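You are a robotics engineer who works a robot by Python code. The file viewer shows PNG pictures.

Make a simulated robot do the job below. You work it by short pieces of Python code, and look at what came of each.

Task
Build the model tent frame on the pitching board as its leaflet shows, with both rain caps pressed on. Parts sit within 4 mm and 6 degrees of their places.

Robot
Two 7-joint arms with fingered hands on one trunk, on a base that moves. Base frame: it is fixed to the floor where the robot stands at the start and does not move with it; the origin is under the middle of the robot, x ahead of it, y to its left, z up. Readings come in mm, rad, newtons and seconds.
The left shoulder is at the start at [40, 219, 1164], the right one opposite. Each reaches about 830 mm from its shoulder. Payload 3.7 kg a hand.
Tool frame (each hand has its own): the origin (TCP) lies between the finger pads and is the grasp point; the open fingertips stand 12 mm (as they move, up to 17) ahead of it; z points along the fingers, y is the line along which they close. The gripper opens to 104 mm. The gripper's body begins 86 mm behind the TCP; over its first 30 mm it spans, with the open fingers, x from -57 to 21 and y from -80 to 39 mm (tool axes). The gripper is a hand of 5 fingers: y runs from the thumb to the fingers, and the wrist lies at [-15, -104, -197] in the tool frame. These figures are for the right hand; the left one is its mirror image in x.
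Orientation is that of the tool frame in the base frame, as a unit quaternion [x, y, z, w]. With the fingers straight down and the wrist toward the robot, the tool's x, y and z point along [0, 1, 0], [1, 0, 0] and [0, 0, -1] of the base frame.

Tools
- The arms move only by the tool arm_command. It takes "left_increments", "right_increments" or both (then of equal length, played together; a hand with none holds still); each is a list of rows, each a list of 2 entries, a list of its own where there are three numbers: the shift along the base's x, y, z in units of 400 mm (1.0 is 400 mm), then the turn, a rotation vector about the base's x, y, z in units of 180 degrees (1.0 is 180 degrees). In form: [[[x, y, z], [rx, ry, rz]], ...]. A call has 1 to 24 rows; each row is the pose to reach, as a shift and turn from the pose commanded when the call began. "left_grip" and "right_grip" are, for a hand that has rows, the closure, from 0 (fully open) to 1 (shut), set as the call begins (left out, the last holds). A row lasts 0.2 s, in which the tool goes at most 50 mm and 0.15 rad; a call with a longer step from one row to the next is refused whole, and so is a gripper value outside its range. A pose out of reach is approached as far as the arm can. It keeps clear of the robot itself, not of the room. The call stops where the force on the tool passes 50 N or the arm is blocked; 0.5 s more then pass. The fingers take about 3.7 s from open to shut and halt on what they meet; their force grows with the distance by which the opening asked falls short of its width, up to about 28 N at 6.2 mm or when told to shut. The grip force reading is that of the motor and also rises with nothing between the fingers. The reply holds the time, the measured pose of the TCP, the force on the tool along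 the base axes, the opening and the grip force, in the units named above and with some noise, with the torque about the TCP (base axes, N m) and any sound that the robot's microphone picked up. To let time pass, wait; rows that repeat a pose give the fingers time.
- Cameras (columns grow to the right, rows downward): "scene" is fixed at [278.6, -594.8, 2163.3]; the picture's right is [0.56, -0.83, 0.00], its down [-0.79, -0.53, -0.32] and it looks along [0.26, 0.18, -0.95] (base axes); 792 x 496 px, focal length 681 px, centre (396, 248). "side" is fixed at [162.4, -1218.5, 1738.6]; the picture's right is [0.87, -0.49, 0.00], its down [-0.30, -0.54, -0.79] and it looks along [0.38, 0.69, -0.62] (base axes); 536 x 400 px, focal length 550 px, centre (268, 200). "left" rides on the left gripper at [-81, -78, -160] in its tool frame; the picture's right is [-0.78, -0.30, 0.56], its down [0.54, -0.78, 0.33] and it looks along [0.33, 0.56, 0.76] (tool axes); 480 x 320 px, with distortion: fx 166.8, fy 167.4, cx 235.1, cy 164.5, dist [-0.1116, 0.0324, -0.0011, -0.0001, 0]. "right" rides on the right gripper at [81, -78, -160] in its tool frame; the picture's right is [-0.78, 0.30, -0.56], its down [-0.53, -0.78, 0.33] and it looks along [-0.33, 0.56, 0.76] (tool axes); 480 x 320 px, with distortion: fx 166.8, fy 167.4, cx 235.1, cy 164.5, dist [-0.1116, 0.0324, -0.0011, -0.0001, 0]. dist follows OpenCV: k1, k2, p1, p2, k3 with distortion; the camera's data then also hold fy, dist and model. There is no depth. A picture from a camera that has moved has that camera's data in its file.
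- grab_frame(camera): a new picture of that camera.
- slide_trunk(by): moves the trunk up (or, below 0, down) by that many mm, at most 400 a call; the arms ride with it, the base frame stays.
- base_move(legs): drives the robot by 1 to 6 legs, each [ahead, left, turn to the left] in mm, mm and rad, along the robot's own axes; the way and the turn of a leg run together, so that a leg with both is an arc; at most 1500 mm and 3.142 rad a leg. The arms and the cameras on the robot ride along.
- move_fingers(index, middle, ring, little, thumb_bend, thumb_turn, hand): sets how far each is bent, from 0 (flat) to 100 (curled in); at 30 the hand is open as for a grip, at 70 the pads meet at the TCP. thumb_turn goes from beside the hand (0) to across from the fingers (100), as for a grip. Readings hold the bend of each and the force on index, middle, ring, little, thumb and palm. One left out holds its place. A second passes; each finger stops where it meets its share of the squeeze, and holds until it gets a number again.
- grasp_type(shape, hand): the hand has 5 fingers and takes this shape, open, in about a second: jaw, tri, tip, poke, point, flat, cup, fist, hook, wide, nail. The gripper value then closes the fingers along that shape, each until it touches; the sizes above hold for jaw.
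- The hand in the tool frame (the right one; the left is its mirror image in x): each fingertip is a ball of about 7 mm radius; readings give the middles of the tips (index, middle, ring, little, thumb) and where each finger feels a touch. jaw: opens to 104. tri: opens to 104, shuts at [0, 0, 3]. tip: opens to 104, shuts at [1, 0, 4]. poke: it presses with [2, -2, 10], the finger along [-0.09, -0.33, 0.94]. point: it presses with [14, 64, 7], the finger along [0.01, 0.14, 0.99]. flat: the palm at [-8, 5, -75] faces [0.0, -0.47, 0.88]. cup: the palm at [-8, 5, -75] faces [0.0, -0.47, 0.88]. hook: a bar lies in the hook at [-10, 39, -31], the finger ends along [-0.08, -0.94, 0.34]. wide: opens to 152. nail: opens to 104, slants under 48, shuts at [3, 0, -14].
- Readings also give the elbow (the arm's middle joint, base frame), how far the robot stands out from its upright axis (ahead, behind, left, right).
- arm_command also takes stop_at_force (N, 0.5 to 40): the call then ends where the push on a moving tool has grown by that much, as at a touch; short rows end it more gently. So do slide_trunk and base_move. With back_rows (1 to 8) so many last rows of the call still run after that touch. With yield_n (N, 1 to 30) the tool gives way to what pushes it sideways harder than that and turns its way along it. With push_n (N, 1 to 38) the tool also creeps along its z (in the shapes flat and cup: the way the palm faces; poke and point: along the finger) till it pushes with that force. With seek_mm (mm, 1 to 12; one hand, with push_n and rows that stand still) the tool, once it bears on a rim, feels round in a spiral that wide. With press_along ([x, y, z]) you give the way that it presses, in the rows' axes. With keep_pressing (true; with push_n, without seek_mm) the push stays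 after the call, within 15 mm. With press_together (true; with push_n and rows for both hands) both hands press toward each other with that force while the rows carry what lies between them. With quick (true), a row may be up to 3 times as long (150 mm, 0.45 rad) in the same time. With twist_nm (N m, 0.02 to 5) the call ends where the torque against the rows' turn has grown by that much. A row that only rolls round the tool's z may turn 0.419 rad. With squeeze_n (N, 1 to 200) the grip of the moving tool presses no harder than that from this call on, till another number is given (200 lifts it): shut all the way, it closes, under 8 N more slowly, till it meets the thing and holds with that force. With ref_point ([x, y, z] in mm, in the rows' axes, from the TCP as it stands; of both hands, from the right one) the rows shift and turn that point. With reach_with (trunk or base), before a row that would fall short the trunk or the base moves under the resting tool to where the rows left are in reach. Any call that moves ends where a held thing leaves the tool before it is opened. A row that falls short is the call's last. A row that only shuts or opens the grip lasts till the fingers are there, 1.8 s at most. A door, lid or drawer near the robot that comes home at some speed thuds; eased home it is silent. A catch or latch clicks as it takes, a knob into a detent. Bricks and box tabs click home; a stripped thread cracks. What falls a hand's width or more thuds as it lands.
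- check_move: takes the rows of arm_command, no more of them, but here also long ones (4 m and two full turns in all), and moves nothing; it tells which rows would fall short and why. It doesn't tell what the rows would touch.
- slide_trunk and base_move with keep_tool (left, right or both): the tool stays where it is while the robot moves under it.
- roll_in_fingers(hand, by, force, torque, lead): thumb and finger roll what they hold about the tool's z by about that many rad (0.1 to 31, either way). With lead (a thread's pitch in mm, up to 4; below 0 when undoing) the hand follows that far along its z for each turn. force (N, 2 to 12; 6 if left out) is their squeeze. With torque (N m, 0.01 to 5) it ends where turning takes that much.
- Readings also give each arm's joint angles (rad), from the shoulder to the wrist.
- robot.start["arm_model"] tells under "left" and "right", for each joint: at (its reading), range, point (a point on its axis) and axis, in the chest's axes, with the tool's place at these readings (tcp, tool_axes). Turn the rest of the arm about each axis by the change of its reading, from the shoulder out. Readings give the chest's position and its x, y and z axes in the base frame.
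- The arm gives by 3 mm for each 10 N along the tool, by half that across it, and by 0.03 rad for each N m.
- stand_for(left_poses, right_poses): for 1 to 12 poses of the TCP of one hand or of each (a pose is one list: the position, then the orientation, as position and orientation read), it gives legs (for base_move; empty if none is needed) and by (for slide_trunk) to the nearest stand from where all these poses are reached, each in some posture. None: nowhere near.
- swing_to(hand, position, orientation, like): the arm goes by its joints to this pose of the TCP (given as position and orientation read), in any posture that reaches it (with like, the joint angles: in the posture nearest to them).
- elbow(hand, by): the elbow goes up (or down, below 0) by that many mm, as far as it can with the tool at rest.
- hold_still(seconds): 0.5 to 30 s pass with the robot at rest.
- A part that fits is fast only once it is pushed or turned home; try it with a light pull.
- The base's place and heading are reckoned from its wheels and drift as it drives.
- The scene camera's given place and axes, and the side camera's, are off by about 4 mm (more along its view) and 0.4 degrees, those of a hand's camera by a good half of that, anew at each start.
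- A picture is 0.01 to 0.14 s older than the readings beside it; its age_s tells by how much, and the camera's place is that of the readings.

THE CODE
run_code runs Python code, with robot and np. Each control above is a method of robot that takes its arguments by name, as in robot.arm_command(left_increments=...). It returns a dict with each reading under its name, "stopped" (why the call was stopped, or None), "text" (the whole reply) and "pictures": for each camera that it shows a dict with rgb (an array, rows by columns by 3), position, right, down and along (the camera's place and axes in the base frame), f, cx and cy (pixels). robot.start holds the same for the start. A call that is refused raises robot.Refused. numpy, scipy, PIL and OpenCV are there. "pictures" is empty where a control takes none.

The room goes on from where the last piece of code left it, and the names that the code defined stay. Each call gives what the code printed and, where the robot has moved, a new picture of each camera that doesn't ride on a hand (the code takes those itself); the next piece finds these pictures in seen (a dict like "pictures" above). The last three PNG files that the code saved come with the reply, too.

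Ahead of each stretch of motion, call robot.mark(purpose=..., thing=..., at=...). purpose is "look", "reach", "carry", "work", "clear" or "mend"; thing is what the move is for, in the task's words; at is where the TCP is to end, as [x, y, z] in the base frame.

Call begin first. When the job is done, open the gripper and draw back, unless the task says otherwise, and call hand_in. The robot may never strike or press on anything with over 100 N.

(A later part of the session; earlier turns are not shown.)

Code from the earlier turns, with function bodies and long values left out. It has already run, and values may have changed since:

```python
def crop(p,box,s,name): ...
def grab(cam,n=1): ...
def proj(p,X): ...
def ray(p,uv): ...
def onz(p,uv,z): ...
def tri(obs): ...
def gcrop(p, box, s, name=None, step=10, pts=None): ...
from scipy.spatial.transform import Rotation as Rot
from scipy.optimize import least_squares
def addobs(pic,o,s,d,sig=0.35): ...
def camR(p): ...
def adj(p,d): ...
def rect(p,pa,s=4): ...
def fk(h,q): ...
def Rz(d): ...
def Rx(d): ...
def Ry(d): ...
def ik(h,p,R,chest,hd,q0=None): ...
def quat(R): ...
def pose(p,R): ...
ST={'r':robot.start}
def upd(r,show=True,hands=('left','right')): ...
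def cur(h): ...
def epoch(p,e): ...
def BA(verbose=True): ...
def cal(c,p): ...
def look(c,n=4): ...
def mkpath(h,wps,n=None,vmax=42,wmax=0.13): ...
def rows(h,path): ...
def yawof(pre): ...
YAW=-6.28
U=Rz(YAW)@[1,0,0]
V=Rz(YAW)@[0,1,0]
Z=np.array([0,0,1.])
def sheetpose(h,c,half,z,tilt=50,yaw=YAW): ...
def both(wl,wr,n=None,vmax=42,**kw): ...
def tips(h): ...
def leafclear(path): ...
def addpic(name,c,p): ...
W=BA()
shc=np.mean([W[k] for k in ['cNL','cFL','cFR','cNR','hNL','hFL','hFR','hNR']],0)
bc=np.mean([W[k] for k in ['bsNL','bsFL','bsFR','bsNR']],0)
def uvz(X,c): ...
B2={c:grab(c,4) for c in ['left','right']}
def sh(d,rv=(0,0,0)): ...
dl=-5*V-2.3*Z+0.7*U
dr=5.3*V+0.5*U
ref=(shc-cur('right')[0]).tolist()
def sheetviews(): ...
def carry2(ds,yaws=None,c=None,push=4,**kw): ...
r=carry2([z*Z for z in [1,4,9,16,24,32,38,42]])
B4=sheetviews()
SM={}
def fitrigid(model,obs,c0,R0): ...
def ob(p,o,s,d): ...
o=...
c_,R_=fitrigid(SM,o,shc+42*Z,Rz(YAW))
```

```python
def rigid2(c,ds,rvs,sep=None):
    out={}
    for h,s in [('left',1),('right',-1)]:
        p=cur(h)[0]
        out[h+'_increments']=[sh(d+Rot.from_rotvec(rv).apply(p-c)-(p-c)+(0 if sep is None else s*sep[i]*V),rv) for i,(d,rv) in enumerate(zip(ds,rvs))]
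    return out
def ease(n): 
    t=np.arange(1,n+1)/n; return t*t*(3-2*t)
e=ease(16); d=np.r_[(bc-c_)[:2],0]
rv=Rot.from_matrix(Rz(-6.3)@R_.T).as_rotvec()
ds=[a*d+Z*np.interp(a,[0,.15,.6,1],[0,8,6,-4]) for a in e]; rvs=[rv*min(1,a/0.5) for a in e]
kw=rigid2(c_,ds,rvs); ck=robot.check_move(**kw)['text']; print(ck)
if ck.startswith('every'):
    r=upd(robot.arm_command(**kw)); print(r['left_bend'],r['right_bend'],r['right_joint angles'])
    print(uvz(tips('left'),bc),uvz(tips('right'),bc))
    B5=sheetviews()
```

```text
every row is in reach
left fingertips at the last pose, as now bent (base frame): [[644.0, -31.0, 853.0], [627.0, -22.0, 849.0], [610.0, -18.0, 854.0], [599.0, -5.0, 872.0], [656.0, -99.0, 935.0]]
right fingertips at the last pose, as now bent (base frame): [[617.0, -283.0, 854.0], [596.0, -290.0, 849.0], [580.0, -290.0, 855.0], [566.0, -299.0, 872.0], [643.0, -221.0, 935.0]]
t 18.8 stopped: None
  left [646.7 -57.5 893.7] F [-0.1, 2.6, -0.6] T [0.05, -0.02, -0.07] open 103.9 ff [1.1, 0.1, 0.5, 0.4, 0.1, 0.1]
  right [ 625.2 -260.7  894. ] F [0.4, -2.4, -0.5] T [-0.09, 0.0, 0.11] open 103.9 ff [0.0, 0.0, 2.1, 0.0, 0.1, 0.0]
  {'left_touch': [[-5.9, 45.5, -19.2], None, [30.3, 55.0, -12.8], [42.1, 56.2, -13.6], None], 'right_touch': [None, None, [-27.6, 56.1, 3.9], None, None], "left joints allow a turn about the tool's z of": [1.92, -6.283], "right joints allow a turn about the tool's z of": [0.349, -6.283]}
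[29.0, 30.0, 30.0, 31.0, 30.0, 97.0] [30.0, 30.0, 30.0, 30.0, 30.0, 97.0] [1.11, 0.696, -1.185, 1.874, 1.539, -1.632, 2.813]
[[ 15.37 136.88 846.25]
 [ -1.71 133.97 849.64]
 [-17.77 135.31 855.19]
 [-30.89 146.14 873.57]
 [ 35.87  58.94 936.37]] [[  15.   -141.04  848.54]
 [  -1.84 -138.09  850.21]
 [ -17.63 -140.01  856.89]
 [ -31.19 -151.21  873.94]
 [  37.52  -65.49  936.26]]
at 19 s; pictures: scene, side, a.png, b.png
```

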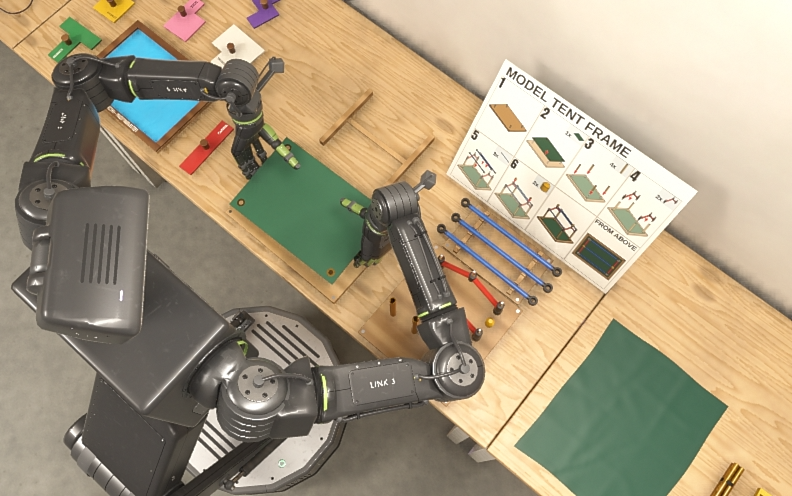

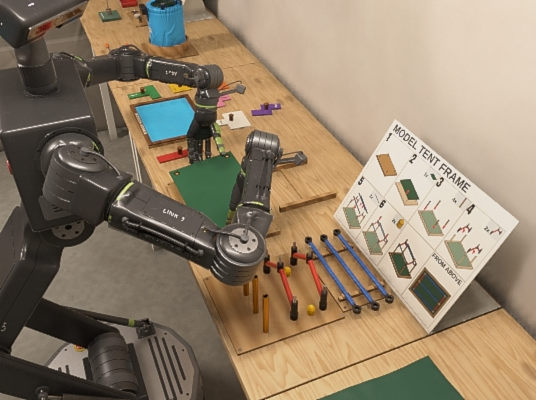

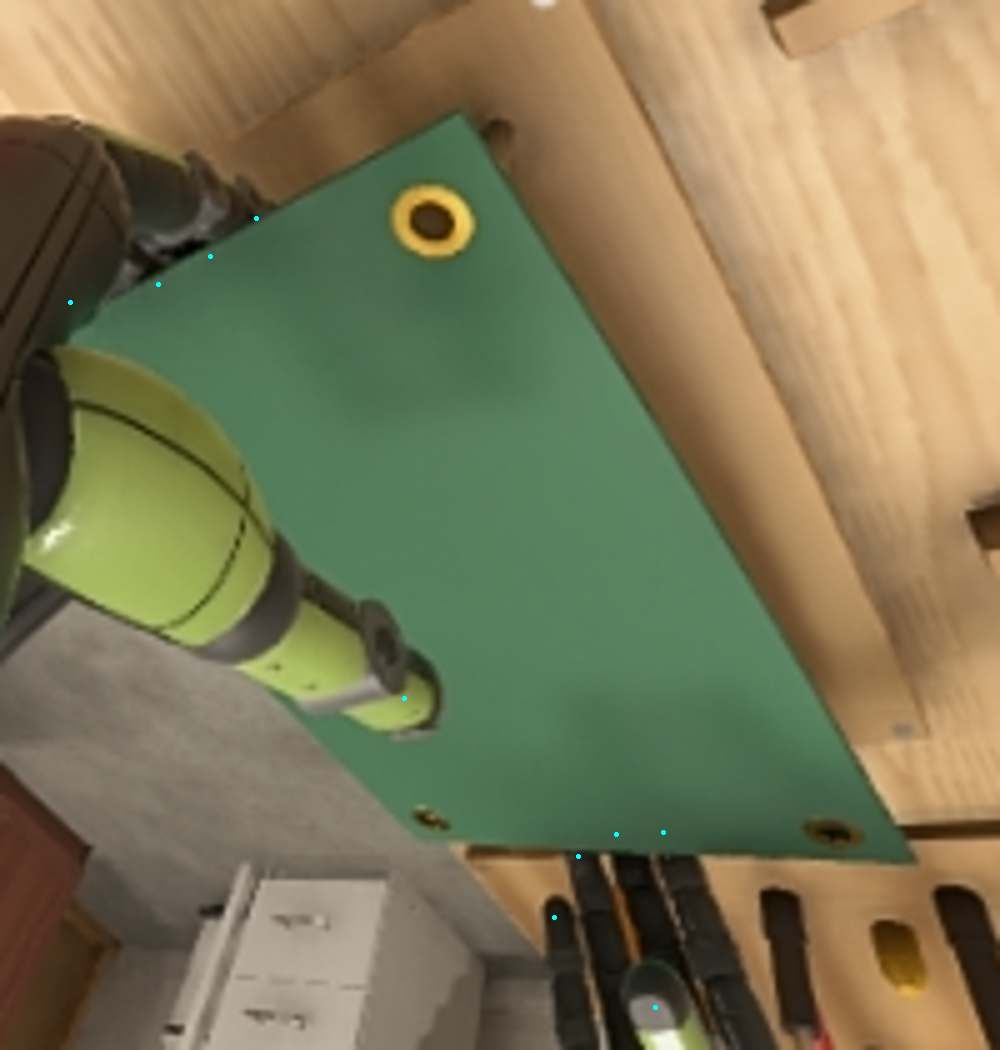

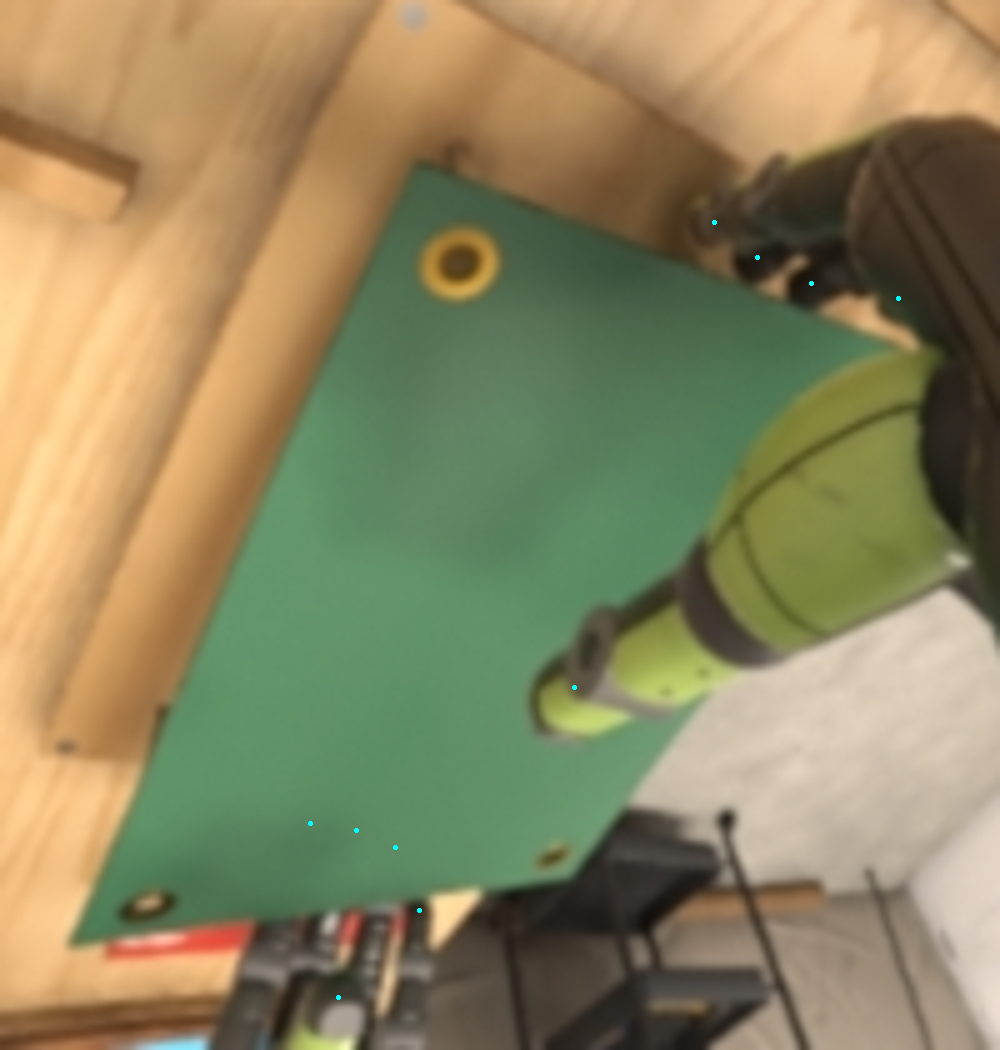

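```python
addpic('left5','left',B5['left']); addpic('right5','right',B5['right'])
ql,qr=cal('left',B5['left']),cal('right',B5['right'])
print('board resid L',(proj(ql,[W['bsFL'],W['bsFR'],W['pbFL']])-[180,110])*5,'R',(proj(qr,[W['bsFR'],W['bsFL'],W['pbFR']])-[100,110])*5)
o=ob(ql,(180,110),5,dict(hFL=(433,220),cFL=(459,109),hFR=(834,832),cFR=(919,865),hNR=(431,818),cNR=(413,838)))+ob(qr,(100,110),5,dict(hFR=(459,262),cFR=(416,159),hFL=(147,905),cFL=(69,947),hNL=(552,855),cNL=(570,878)))
c_,R_=fitrigid(SM,o,bc+50*Z,Rz(YAW))
print([(k,(proj(p,c_+R_@SM[k])[0]-uv).round(1)) for p,k,uv in o])
print(uvz(c_,bc),{k:uvz(c_+R_@v,bc).round(1) for k,v in SM.items() if k[0]=='h'})
s1=look('scene',6); d1=look('side',6)
X=[c_+R_@v for v in SM.values()]
gcrop(s1,(220,125,410,310),6,'a.png',step=0,pts=proj(s1,X)); gcrop(d1,(160,120,290,260),8,'b.png',step=0,pts=proj(d1,X))
```

```text
board resid L [[544.42  -7.77]
 [903.69 734.46]
 [497.67 131.91]] R [[416.11  12.83]
 [ 69.37 743.  ]
 [461.05 149.15]]
fit rms 0.29 c [ 613.43 -148.54  866.41] rot deg [ 2.87 -5.76  1.79]
[('hFL', array([-0.4, -0. ])), ('cFL', array([ 0.1, -0.1])), ('hFR', array([-0.1,  0.2])), ('cFR', array([-0.2, -0.2])), ('hNR', array([-0.4,  0.4])), ('cNR', array([0.7, 0. ])), ('hFR', array([-0.1, -0.5])), ('cFR', array([0.1, 0.1])), ('hFL', array([0.2, 0.2])), ('cFL', array([-0.4, -0. ])), ('hNL', array([0. , 0.3])), ('cNL', array([-0.3, -0.6]))]
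[ -0.96   5.37 866.41] {'hNL': array([-79.6, 123. , 865.1]), 'hFL': array([ 69.5, 127.3, 880.3]), 'hFR': array([  77.6, -112.3,  868.7]), 'hNR': array([ -71.6, -116.6,  853.5])}
at 19 s; pictures: a.png, b.png
```

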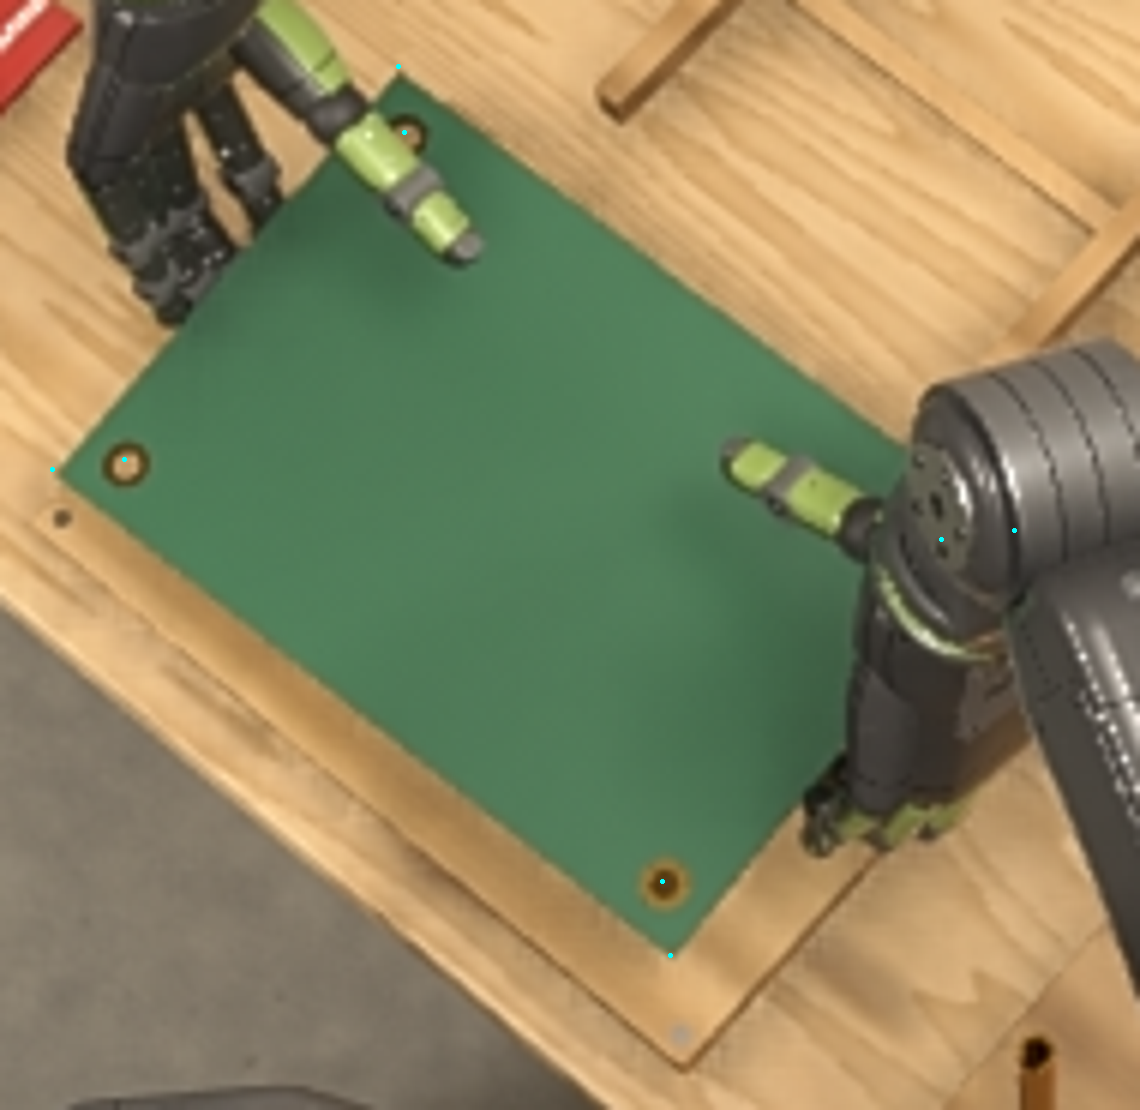

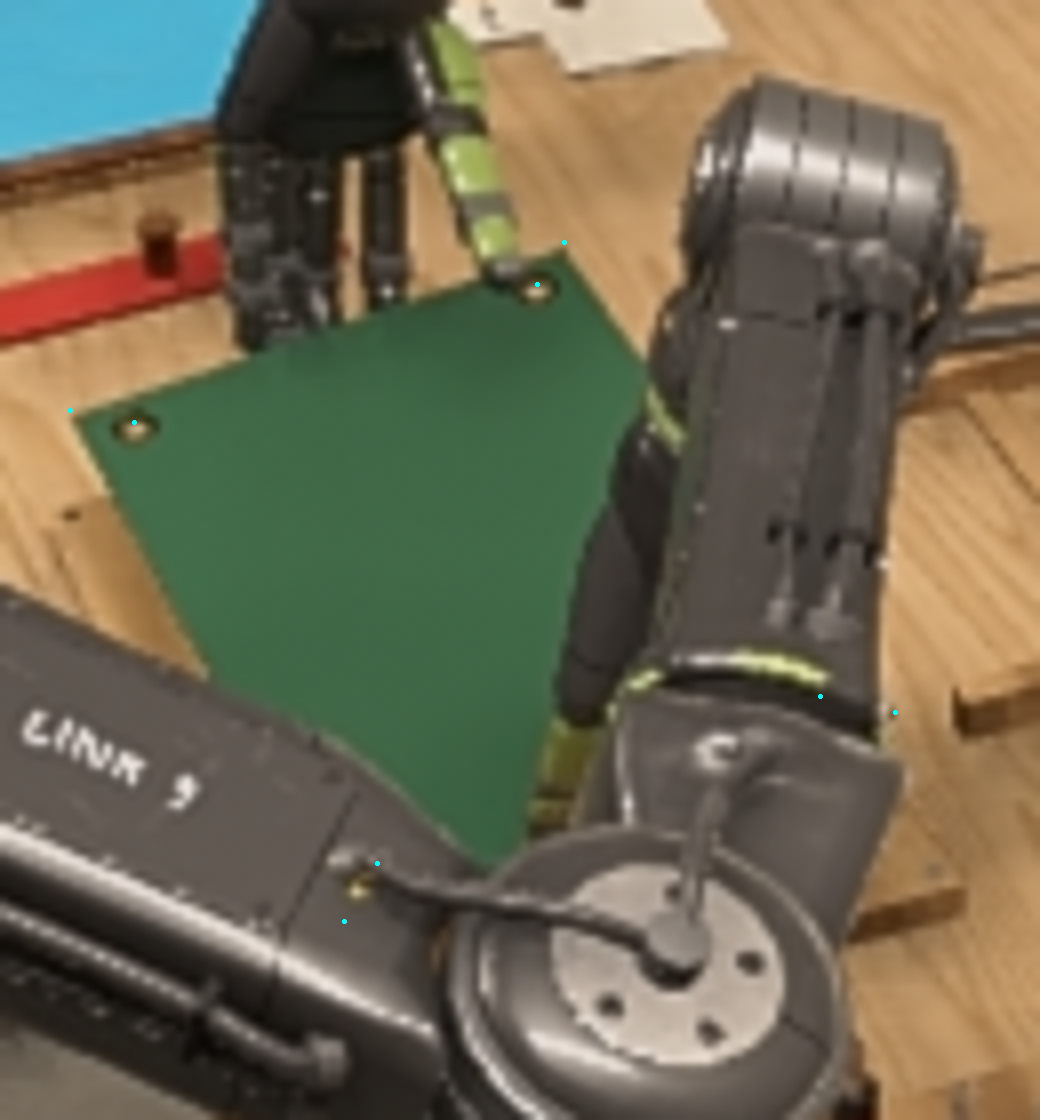

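```python
o2=o+ob(s1,(220,125),6,dict(hNL=(126,464),hNR=(664,884),cNL=(56,474),cNR=(672,956),cFL=(402,71)))+ob(d1,(160,120),8,dict(hNL=(135,427),hFL=(538,289),cNL=(73,416),cFL=(564,250)))
c_,R_=fitrigid(SM,o2,bc+50*Z,Rz(YAW))
Rt=Rz(-6.3)@Rx(2.5)@Ry(-1.0); rv=Rot.from_matrix(Rt@R_.T).as_rotvec()
d=np.r_[bc[:2],855.5]-c_; e=ease(7)
r=upd(robot.arm_command(**rigid2(c_,[a*d*[1,1,a] for a in e],[a*rv for a in e],sep=[-0.35]*7)))
print(uvz(tips('left'),bc),uvz(tips('right'),bc))
B6=sheetviews()
s1=look('scene',6); gcrop(s1,(220,125,410,310),6,'c.png',step=0)
```

```text
fit rms 0.36 c [ 613.35 -148.83  866.06] rot deg [ 2.77 -5.86  1.84]
t 20.7 stopped: None
  left [653.1 -64.2 879.4] F [1.4, 2.2, -0.5] T [0.02, -0.03, -0.03] open 101.4 ff [1.7, 0.0, 0.3, 0.1, 0.1, 0.0]
  right [ 623.8 -263.9  881.4] F [-0.3, -3.1, -0.2] T [-0.06, 0.01, 0.11] open 103.9 ff [0.0, 0.0, 2.4, 0.0, 0.0, 0.0]
  {'left_touch': [[-5.0, 40.1, -21.0], None, [29.5, 53.8, -14.4], None, None], 'right_touch': [None, None, [-27.5, 57.7, 3.9], None, None], "left joints allow a turn about the tool's z of": [1.92, -4.538], "right joints allow a turn about the tool's z of": [0.349, -6.283]}
[[ 20.19 122.29 838.6 ]
 [  2.78 128.46 837.22]
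 [-11.69 128.93 844.97]
 [-23.63 141.98 863.41]
 [ 45.28  52.9  921.17]] [[   8.94 -144.08  836.89]
 [  -7.59 -140.54  839.94]
 [ -23.15 -142.43  846.83]
 [ -35.33 -152.58  866.06]
 [  41.33  -69.35  922.18]]
at 22 s; pictures: scene, side, a.png, b.png, c.png
```

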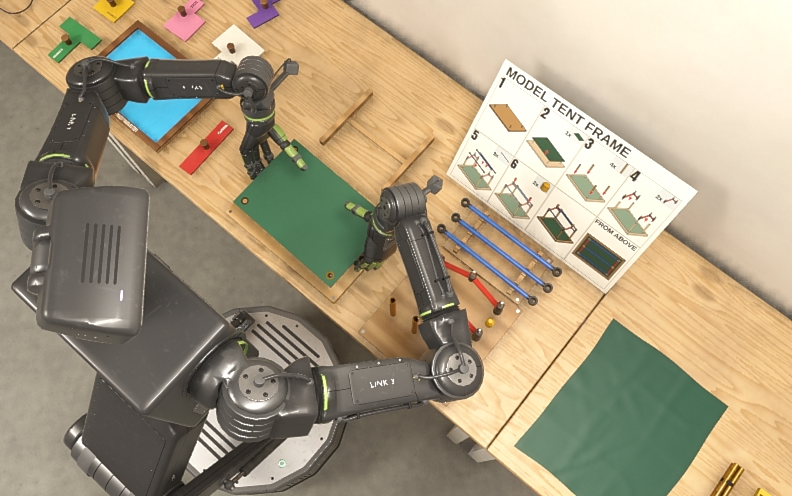

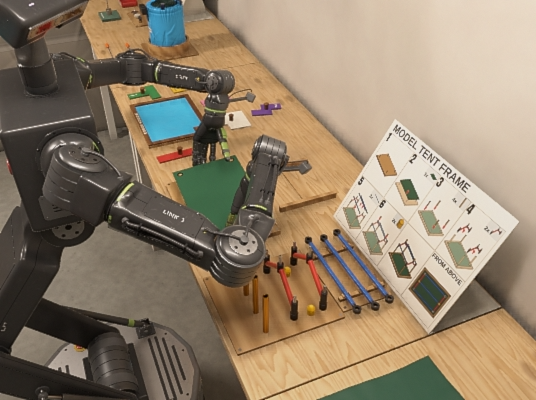

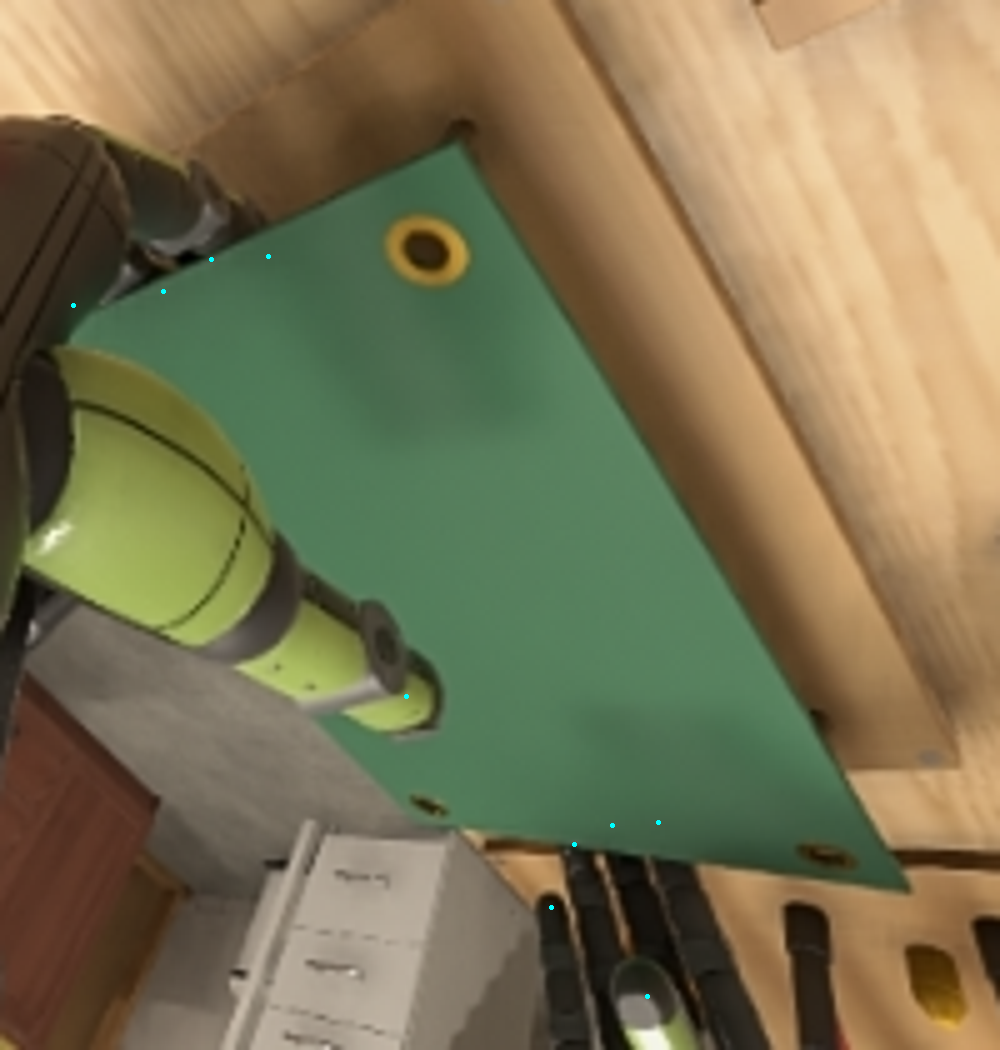

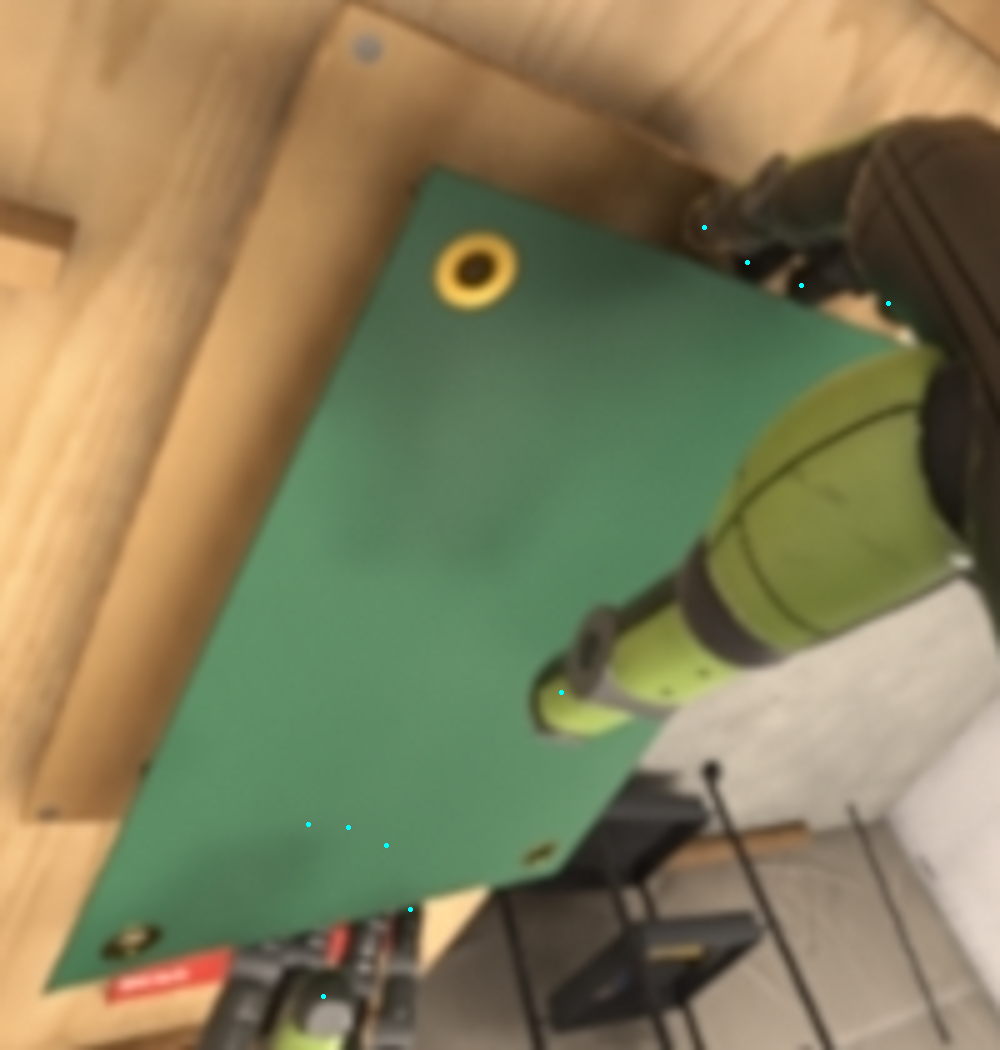

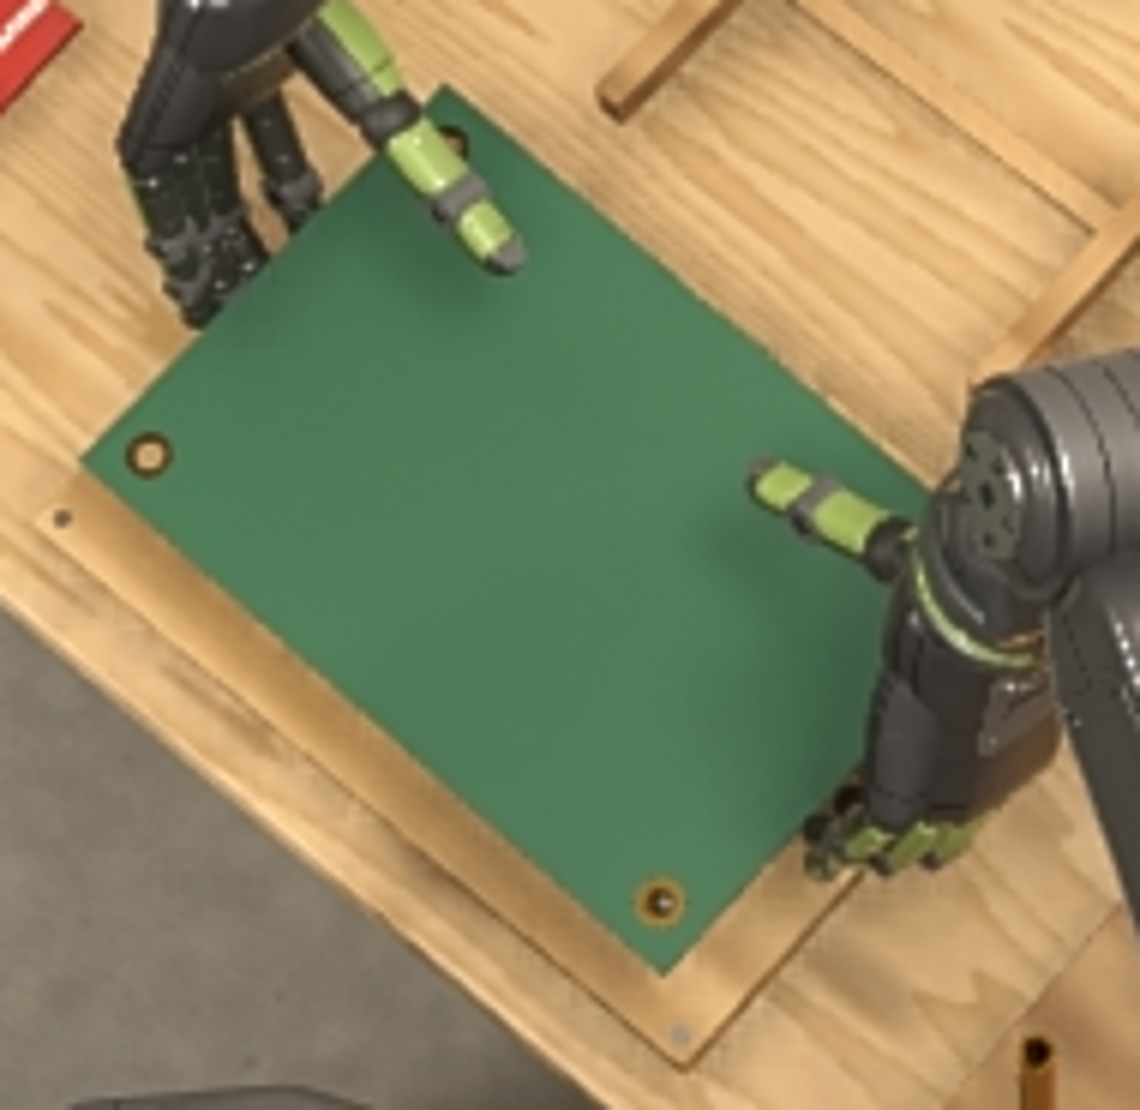

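```python
ql,qr=cal('left',B6['left']),cal('right',B6['right'])
print('board resid L',(proj(ql,[W['bsFR']])-[180,110])*5,'R',(proj(qr,[W['bsFR'],W['bsFL']])-[100,110])*5)
o=ob(ql,(180,110),5,dict(hFL=(427,250),cFL=(457,137),hFR=(827,855),cFR=(914,893),hNR=(429,804)))+ob(qr,(100,110),5,dict(hFR=(475,270),cFR=(435,163),hFL=(131,941),cFL=(42,996),hNL=(539,853),cNL=(556,875)))+ob(s1,(220,125),6,dict(hNL=(149,455),hNR=(660,901),cNL=(79,461),cNR=(664,975),cFL=(445,83)))
c_,R_=fitrigid(SM,o,bc+50*Z,Rz(YAW))
print(uvz(c_,bc),{k:uvz(c_+R_@v,bc).round(1) for k,v in SM.items() if k[0]=='h'})
print(r['left_bend'],r['right_bend'],r['right_joint angles'],r['left_fingertips'],r['right_fingertips'])
```

```text
board resid L [[933.27 763.1 ]] R [[366.34  43.74]
 [ 47.57 811.33]]
fit rms 0.6 c [ 613.91 -153.98  858.33] rot deg [ 3.03 -5.57 -1.4 ]
[  0.12   0.02 858.33] {'hNL': array([-71.9, 121.8, 858.1]), 'hFL': array([ 77.3, 117.8, 872.5]), 'hFR': array([  72.1, -121.8,  859.6]), 'hNR': array([ -77.2, -117.8,  845.1])}
[36.0, 30.0, 31.0, 30.0, 30.0, 97.0] [30.0, 30.0, 30.0, 30.0, 30.0, 97.0] [1.091, 0.691, -1.187, 1.817, 1.585, -1.648, 2.81] [[-5.4, 50.2, 4.9], [10.4, 59.8, 3.8], [26.5, 58.4, 0.9], [42.8, 56.7, -18.7], [-0.3, -60.4, 2.5]] [[6.2, 58.3, 2.2], [-10.8, 59.2, 4.5], [-27.3, 60.5, 0.1], [-43.2, 57.2, -18.8], [0.5, -59.5, 1.8]]
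at 22 s; pictures: none, as the robot has not moved
```

```python
cc=np.r_[bc[:2],853]-15*U; e=ease(8); e1=np.minimum(1,np.arange(1,9)/3)
r=upd(robot.arm_command(**rigid2(cc,[-13*a*Z+0.6*b*U-0.3*b*V for a,b in zip(e,e1)],[np.radians(1.3)*b*Z-np.radians(3.5)*a*V for a,b in zip(e,e1)])))
print(uvz(tips('left'),bc),uvz(tips('right'),bc),r['left_bend'],r['right_bend'])
B7=sheetviews()
s1=look('scene',6); gcrop(s1,(220,125,410,310),6,'c.png',step=0)
```

```text
t 23.5 stopped: None
  left [649.1 -64.2 869.8] F [0.9, 2.0, 1.4] T [0.01, 0.02, -0.1] open 101.4 ff [0.4, 0.0, 0.0, 1.5, 0.0, 0.0]
  right [ 624.1 -263.2  870.2] F [-1.0, -1.9, -0.1] T [-0.03, 0.02, 0.04] open 103.9 ff [0.0, 0.3, 1.5, 0.0, 0.0, 0.0]
  {'left_touch': [[-9.9, 63.7, 8.1], None, None, [44.0, 51.3, -18.6], None], 'right_touch': [None, None, [-27.9, 56.6, 3.9], None, None], "left joints allow a turn about the tool's z of": [1.92, -6.283], "right joints allow a turn about the tool's z of": [1.222, -6.283]}
[[ 17.53 127.77 823.73]
 [  0.68 127.68 826.22]
 [-16.09 128.5  832.49]
 [-27.5  140.19 851.71]
 [ 39.57  52.62 912.35]] [[  12.53 -143.8   825.19]
 [  -4.22 -140.6   827.26]
 [ -20.11 -142.79  833.25]
 [ -33.17 -153.13  851.79]
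 [  38.32  -68.05  911.83]] [32.0, 30.0, 30.0, 32.0, 30.0, 97.0] [30.0, 30.0, 30.0, 30.0, 30.0, 97.0]
at 24 s; pictures: scene, side, a.png, b.png, c.png
```

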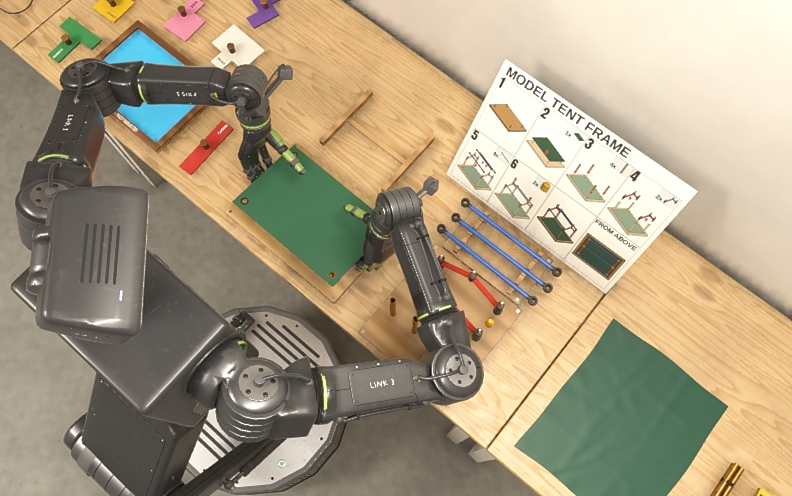

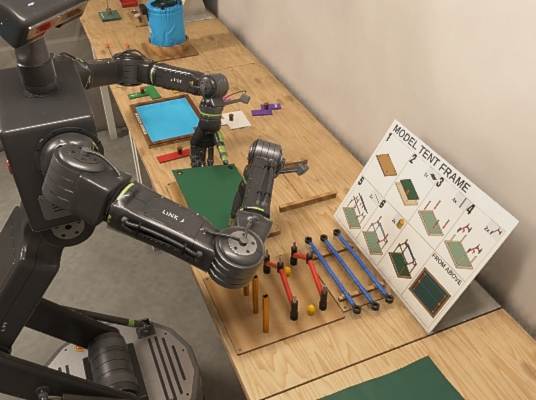

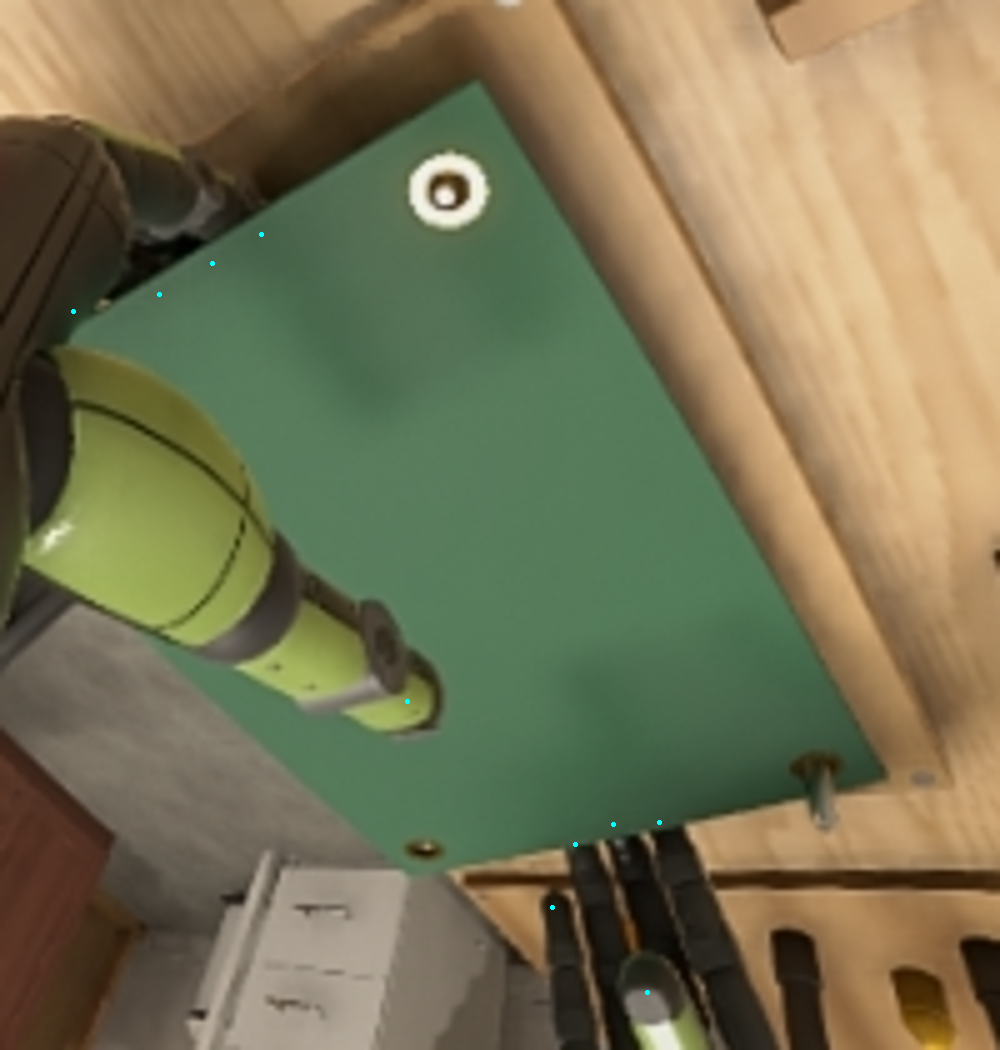

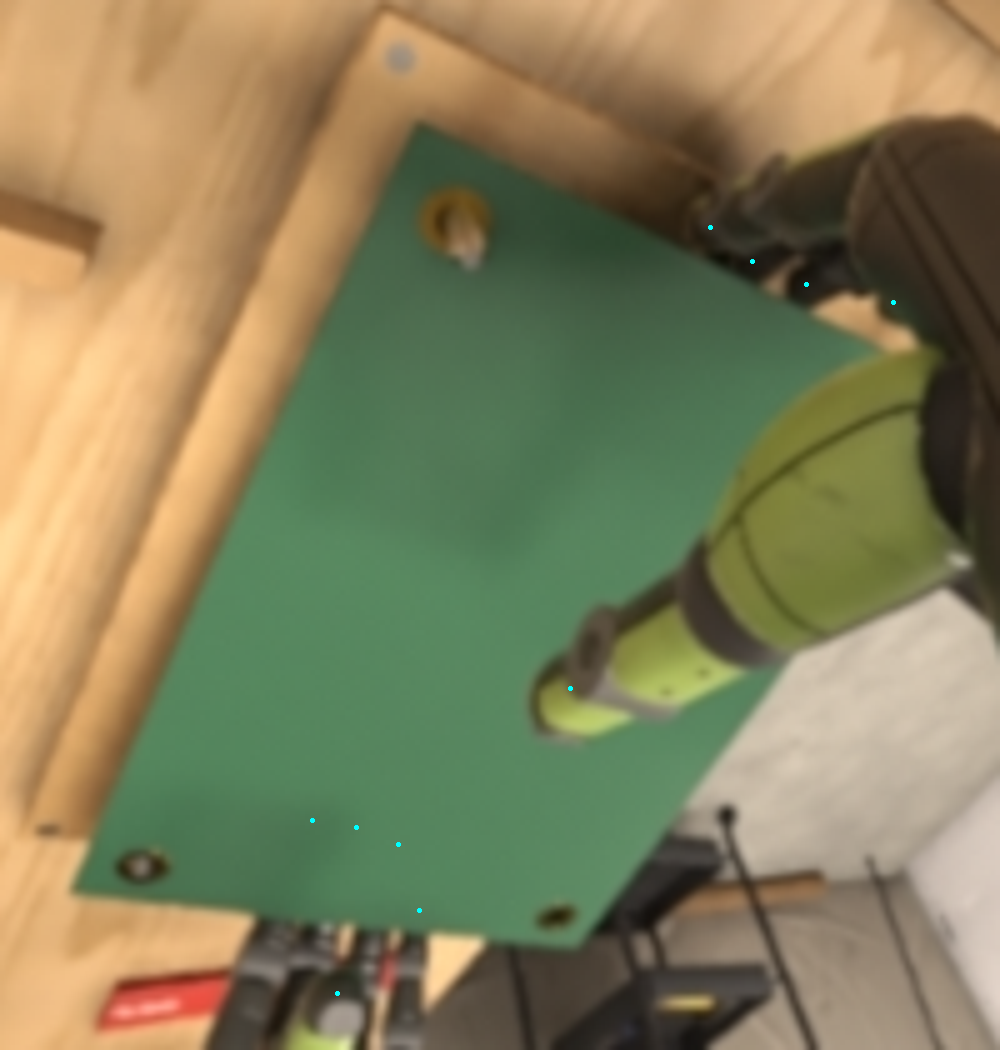

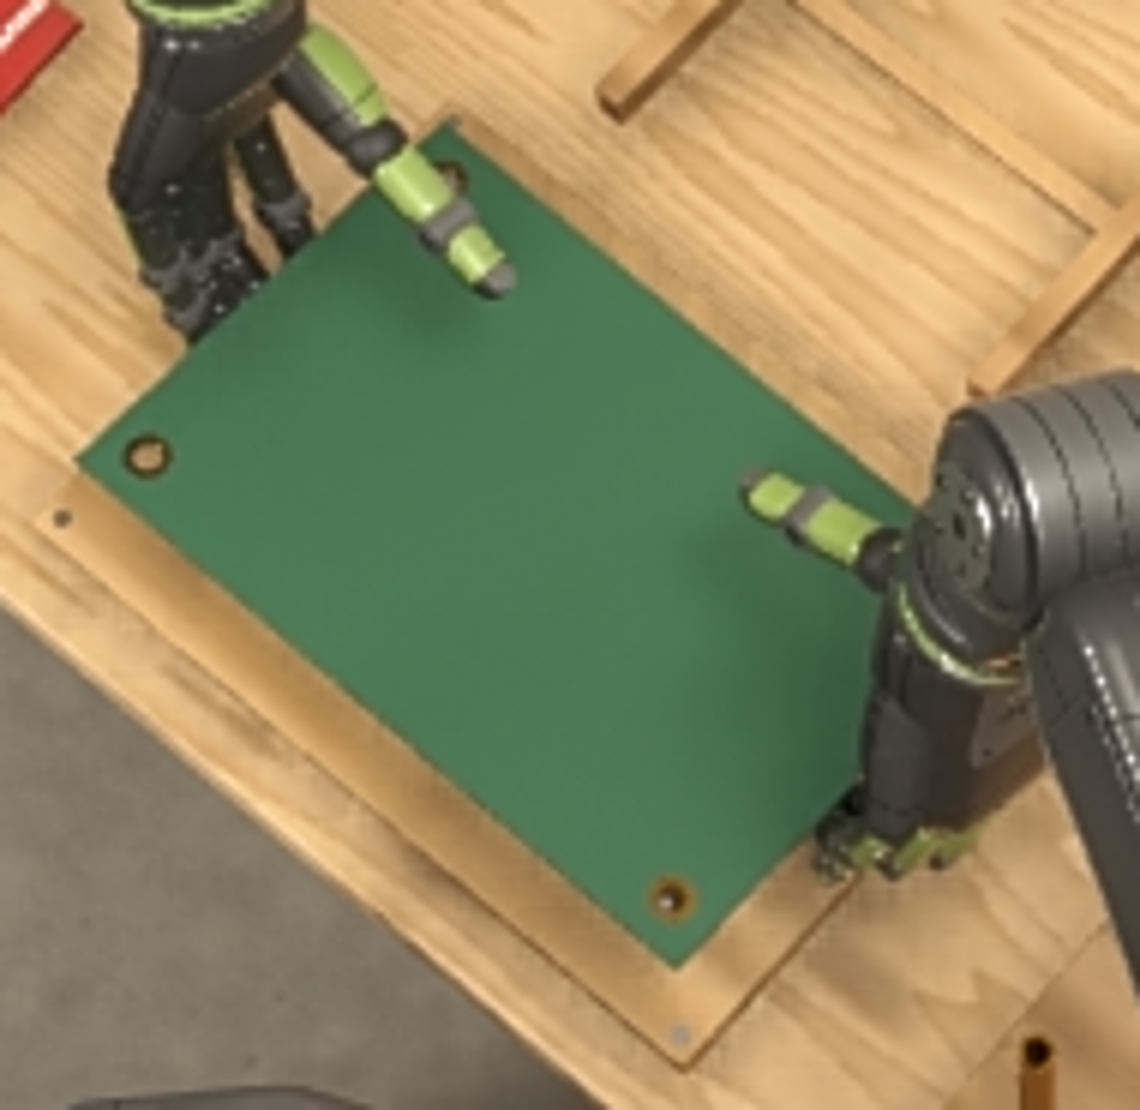

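```python
robot.mark(purpose='clear',thing='ground sheet',at=(cur('right')[0]-12*V).tolist())
lv=[1,3,6,9,12,15,18,22,26,30]; rvv=[0,0,0,0,1,3,5,8,10,12]
r=upd(robot.arm_command(left_increments=[sh(a*V+0.8*Z) for a in lv],right_increments=[sh(-a*V) for a in rvv]))
print(uvz(tips('left'),bc),uvz(tips('right'),bc),r['left_bend'],r['right_bend'])
B8=sheetviews()
s1=look('scene',6); gcrop(s1,(220,125,410,310),6,'c.png',step=0)
```

```text
t 26.2 stopped: None
  left [652.5 -33.8 870.1] F [-0.2, -0.9, -0.2] T [0.02, 0.01, 0.03] open 104.2 ff [0.0, 0.1, 0.1, 0.0, 0.0, 0.0]
  right [ 623.7 -275.1  869.4] F [0.9, 0.1, 0.4] T [-0.01, 0.03, 0.01] open 103.9 ff [0.1, 0.0, 0.1, 0.0, 0.0, 0.0]
  {"left joints allow a turn about the tool's z of": [1.745, -6.283], "right joints allow a turn about the tool's z of": [1.222, -6.283]}
[[ 16.79 159.75 823.58]
 [  0.69 158.22 826.51]
 [-14.58 159.74 833.2 ]
 [-27.3  170.23 850.86]
 [ 39.01  84.31 912.72]] [[  13.38 -155.68  824.4 ]
 [  -3.37 -152.49  826.5 ]
 [ -18.52 -153.6   832.8 ]
 [ -32.26 -165.04  851.09]
 [  39.27  -79.92  911.01]] [30.0, 30.0, 30.0, 32.0, 30.0, 97.0] [30.0, 30.0, 30.0, 30.0, 30.0, 97.0]
at 26 s; pictures: scene, side, a.png, b.png, c.png
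```

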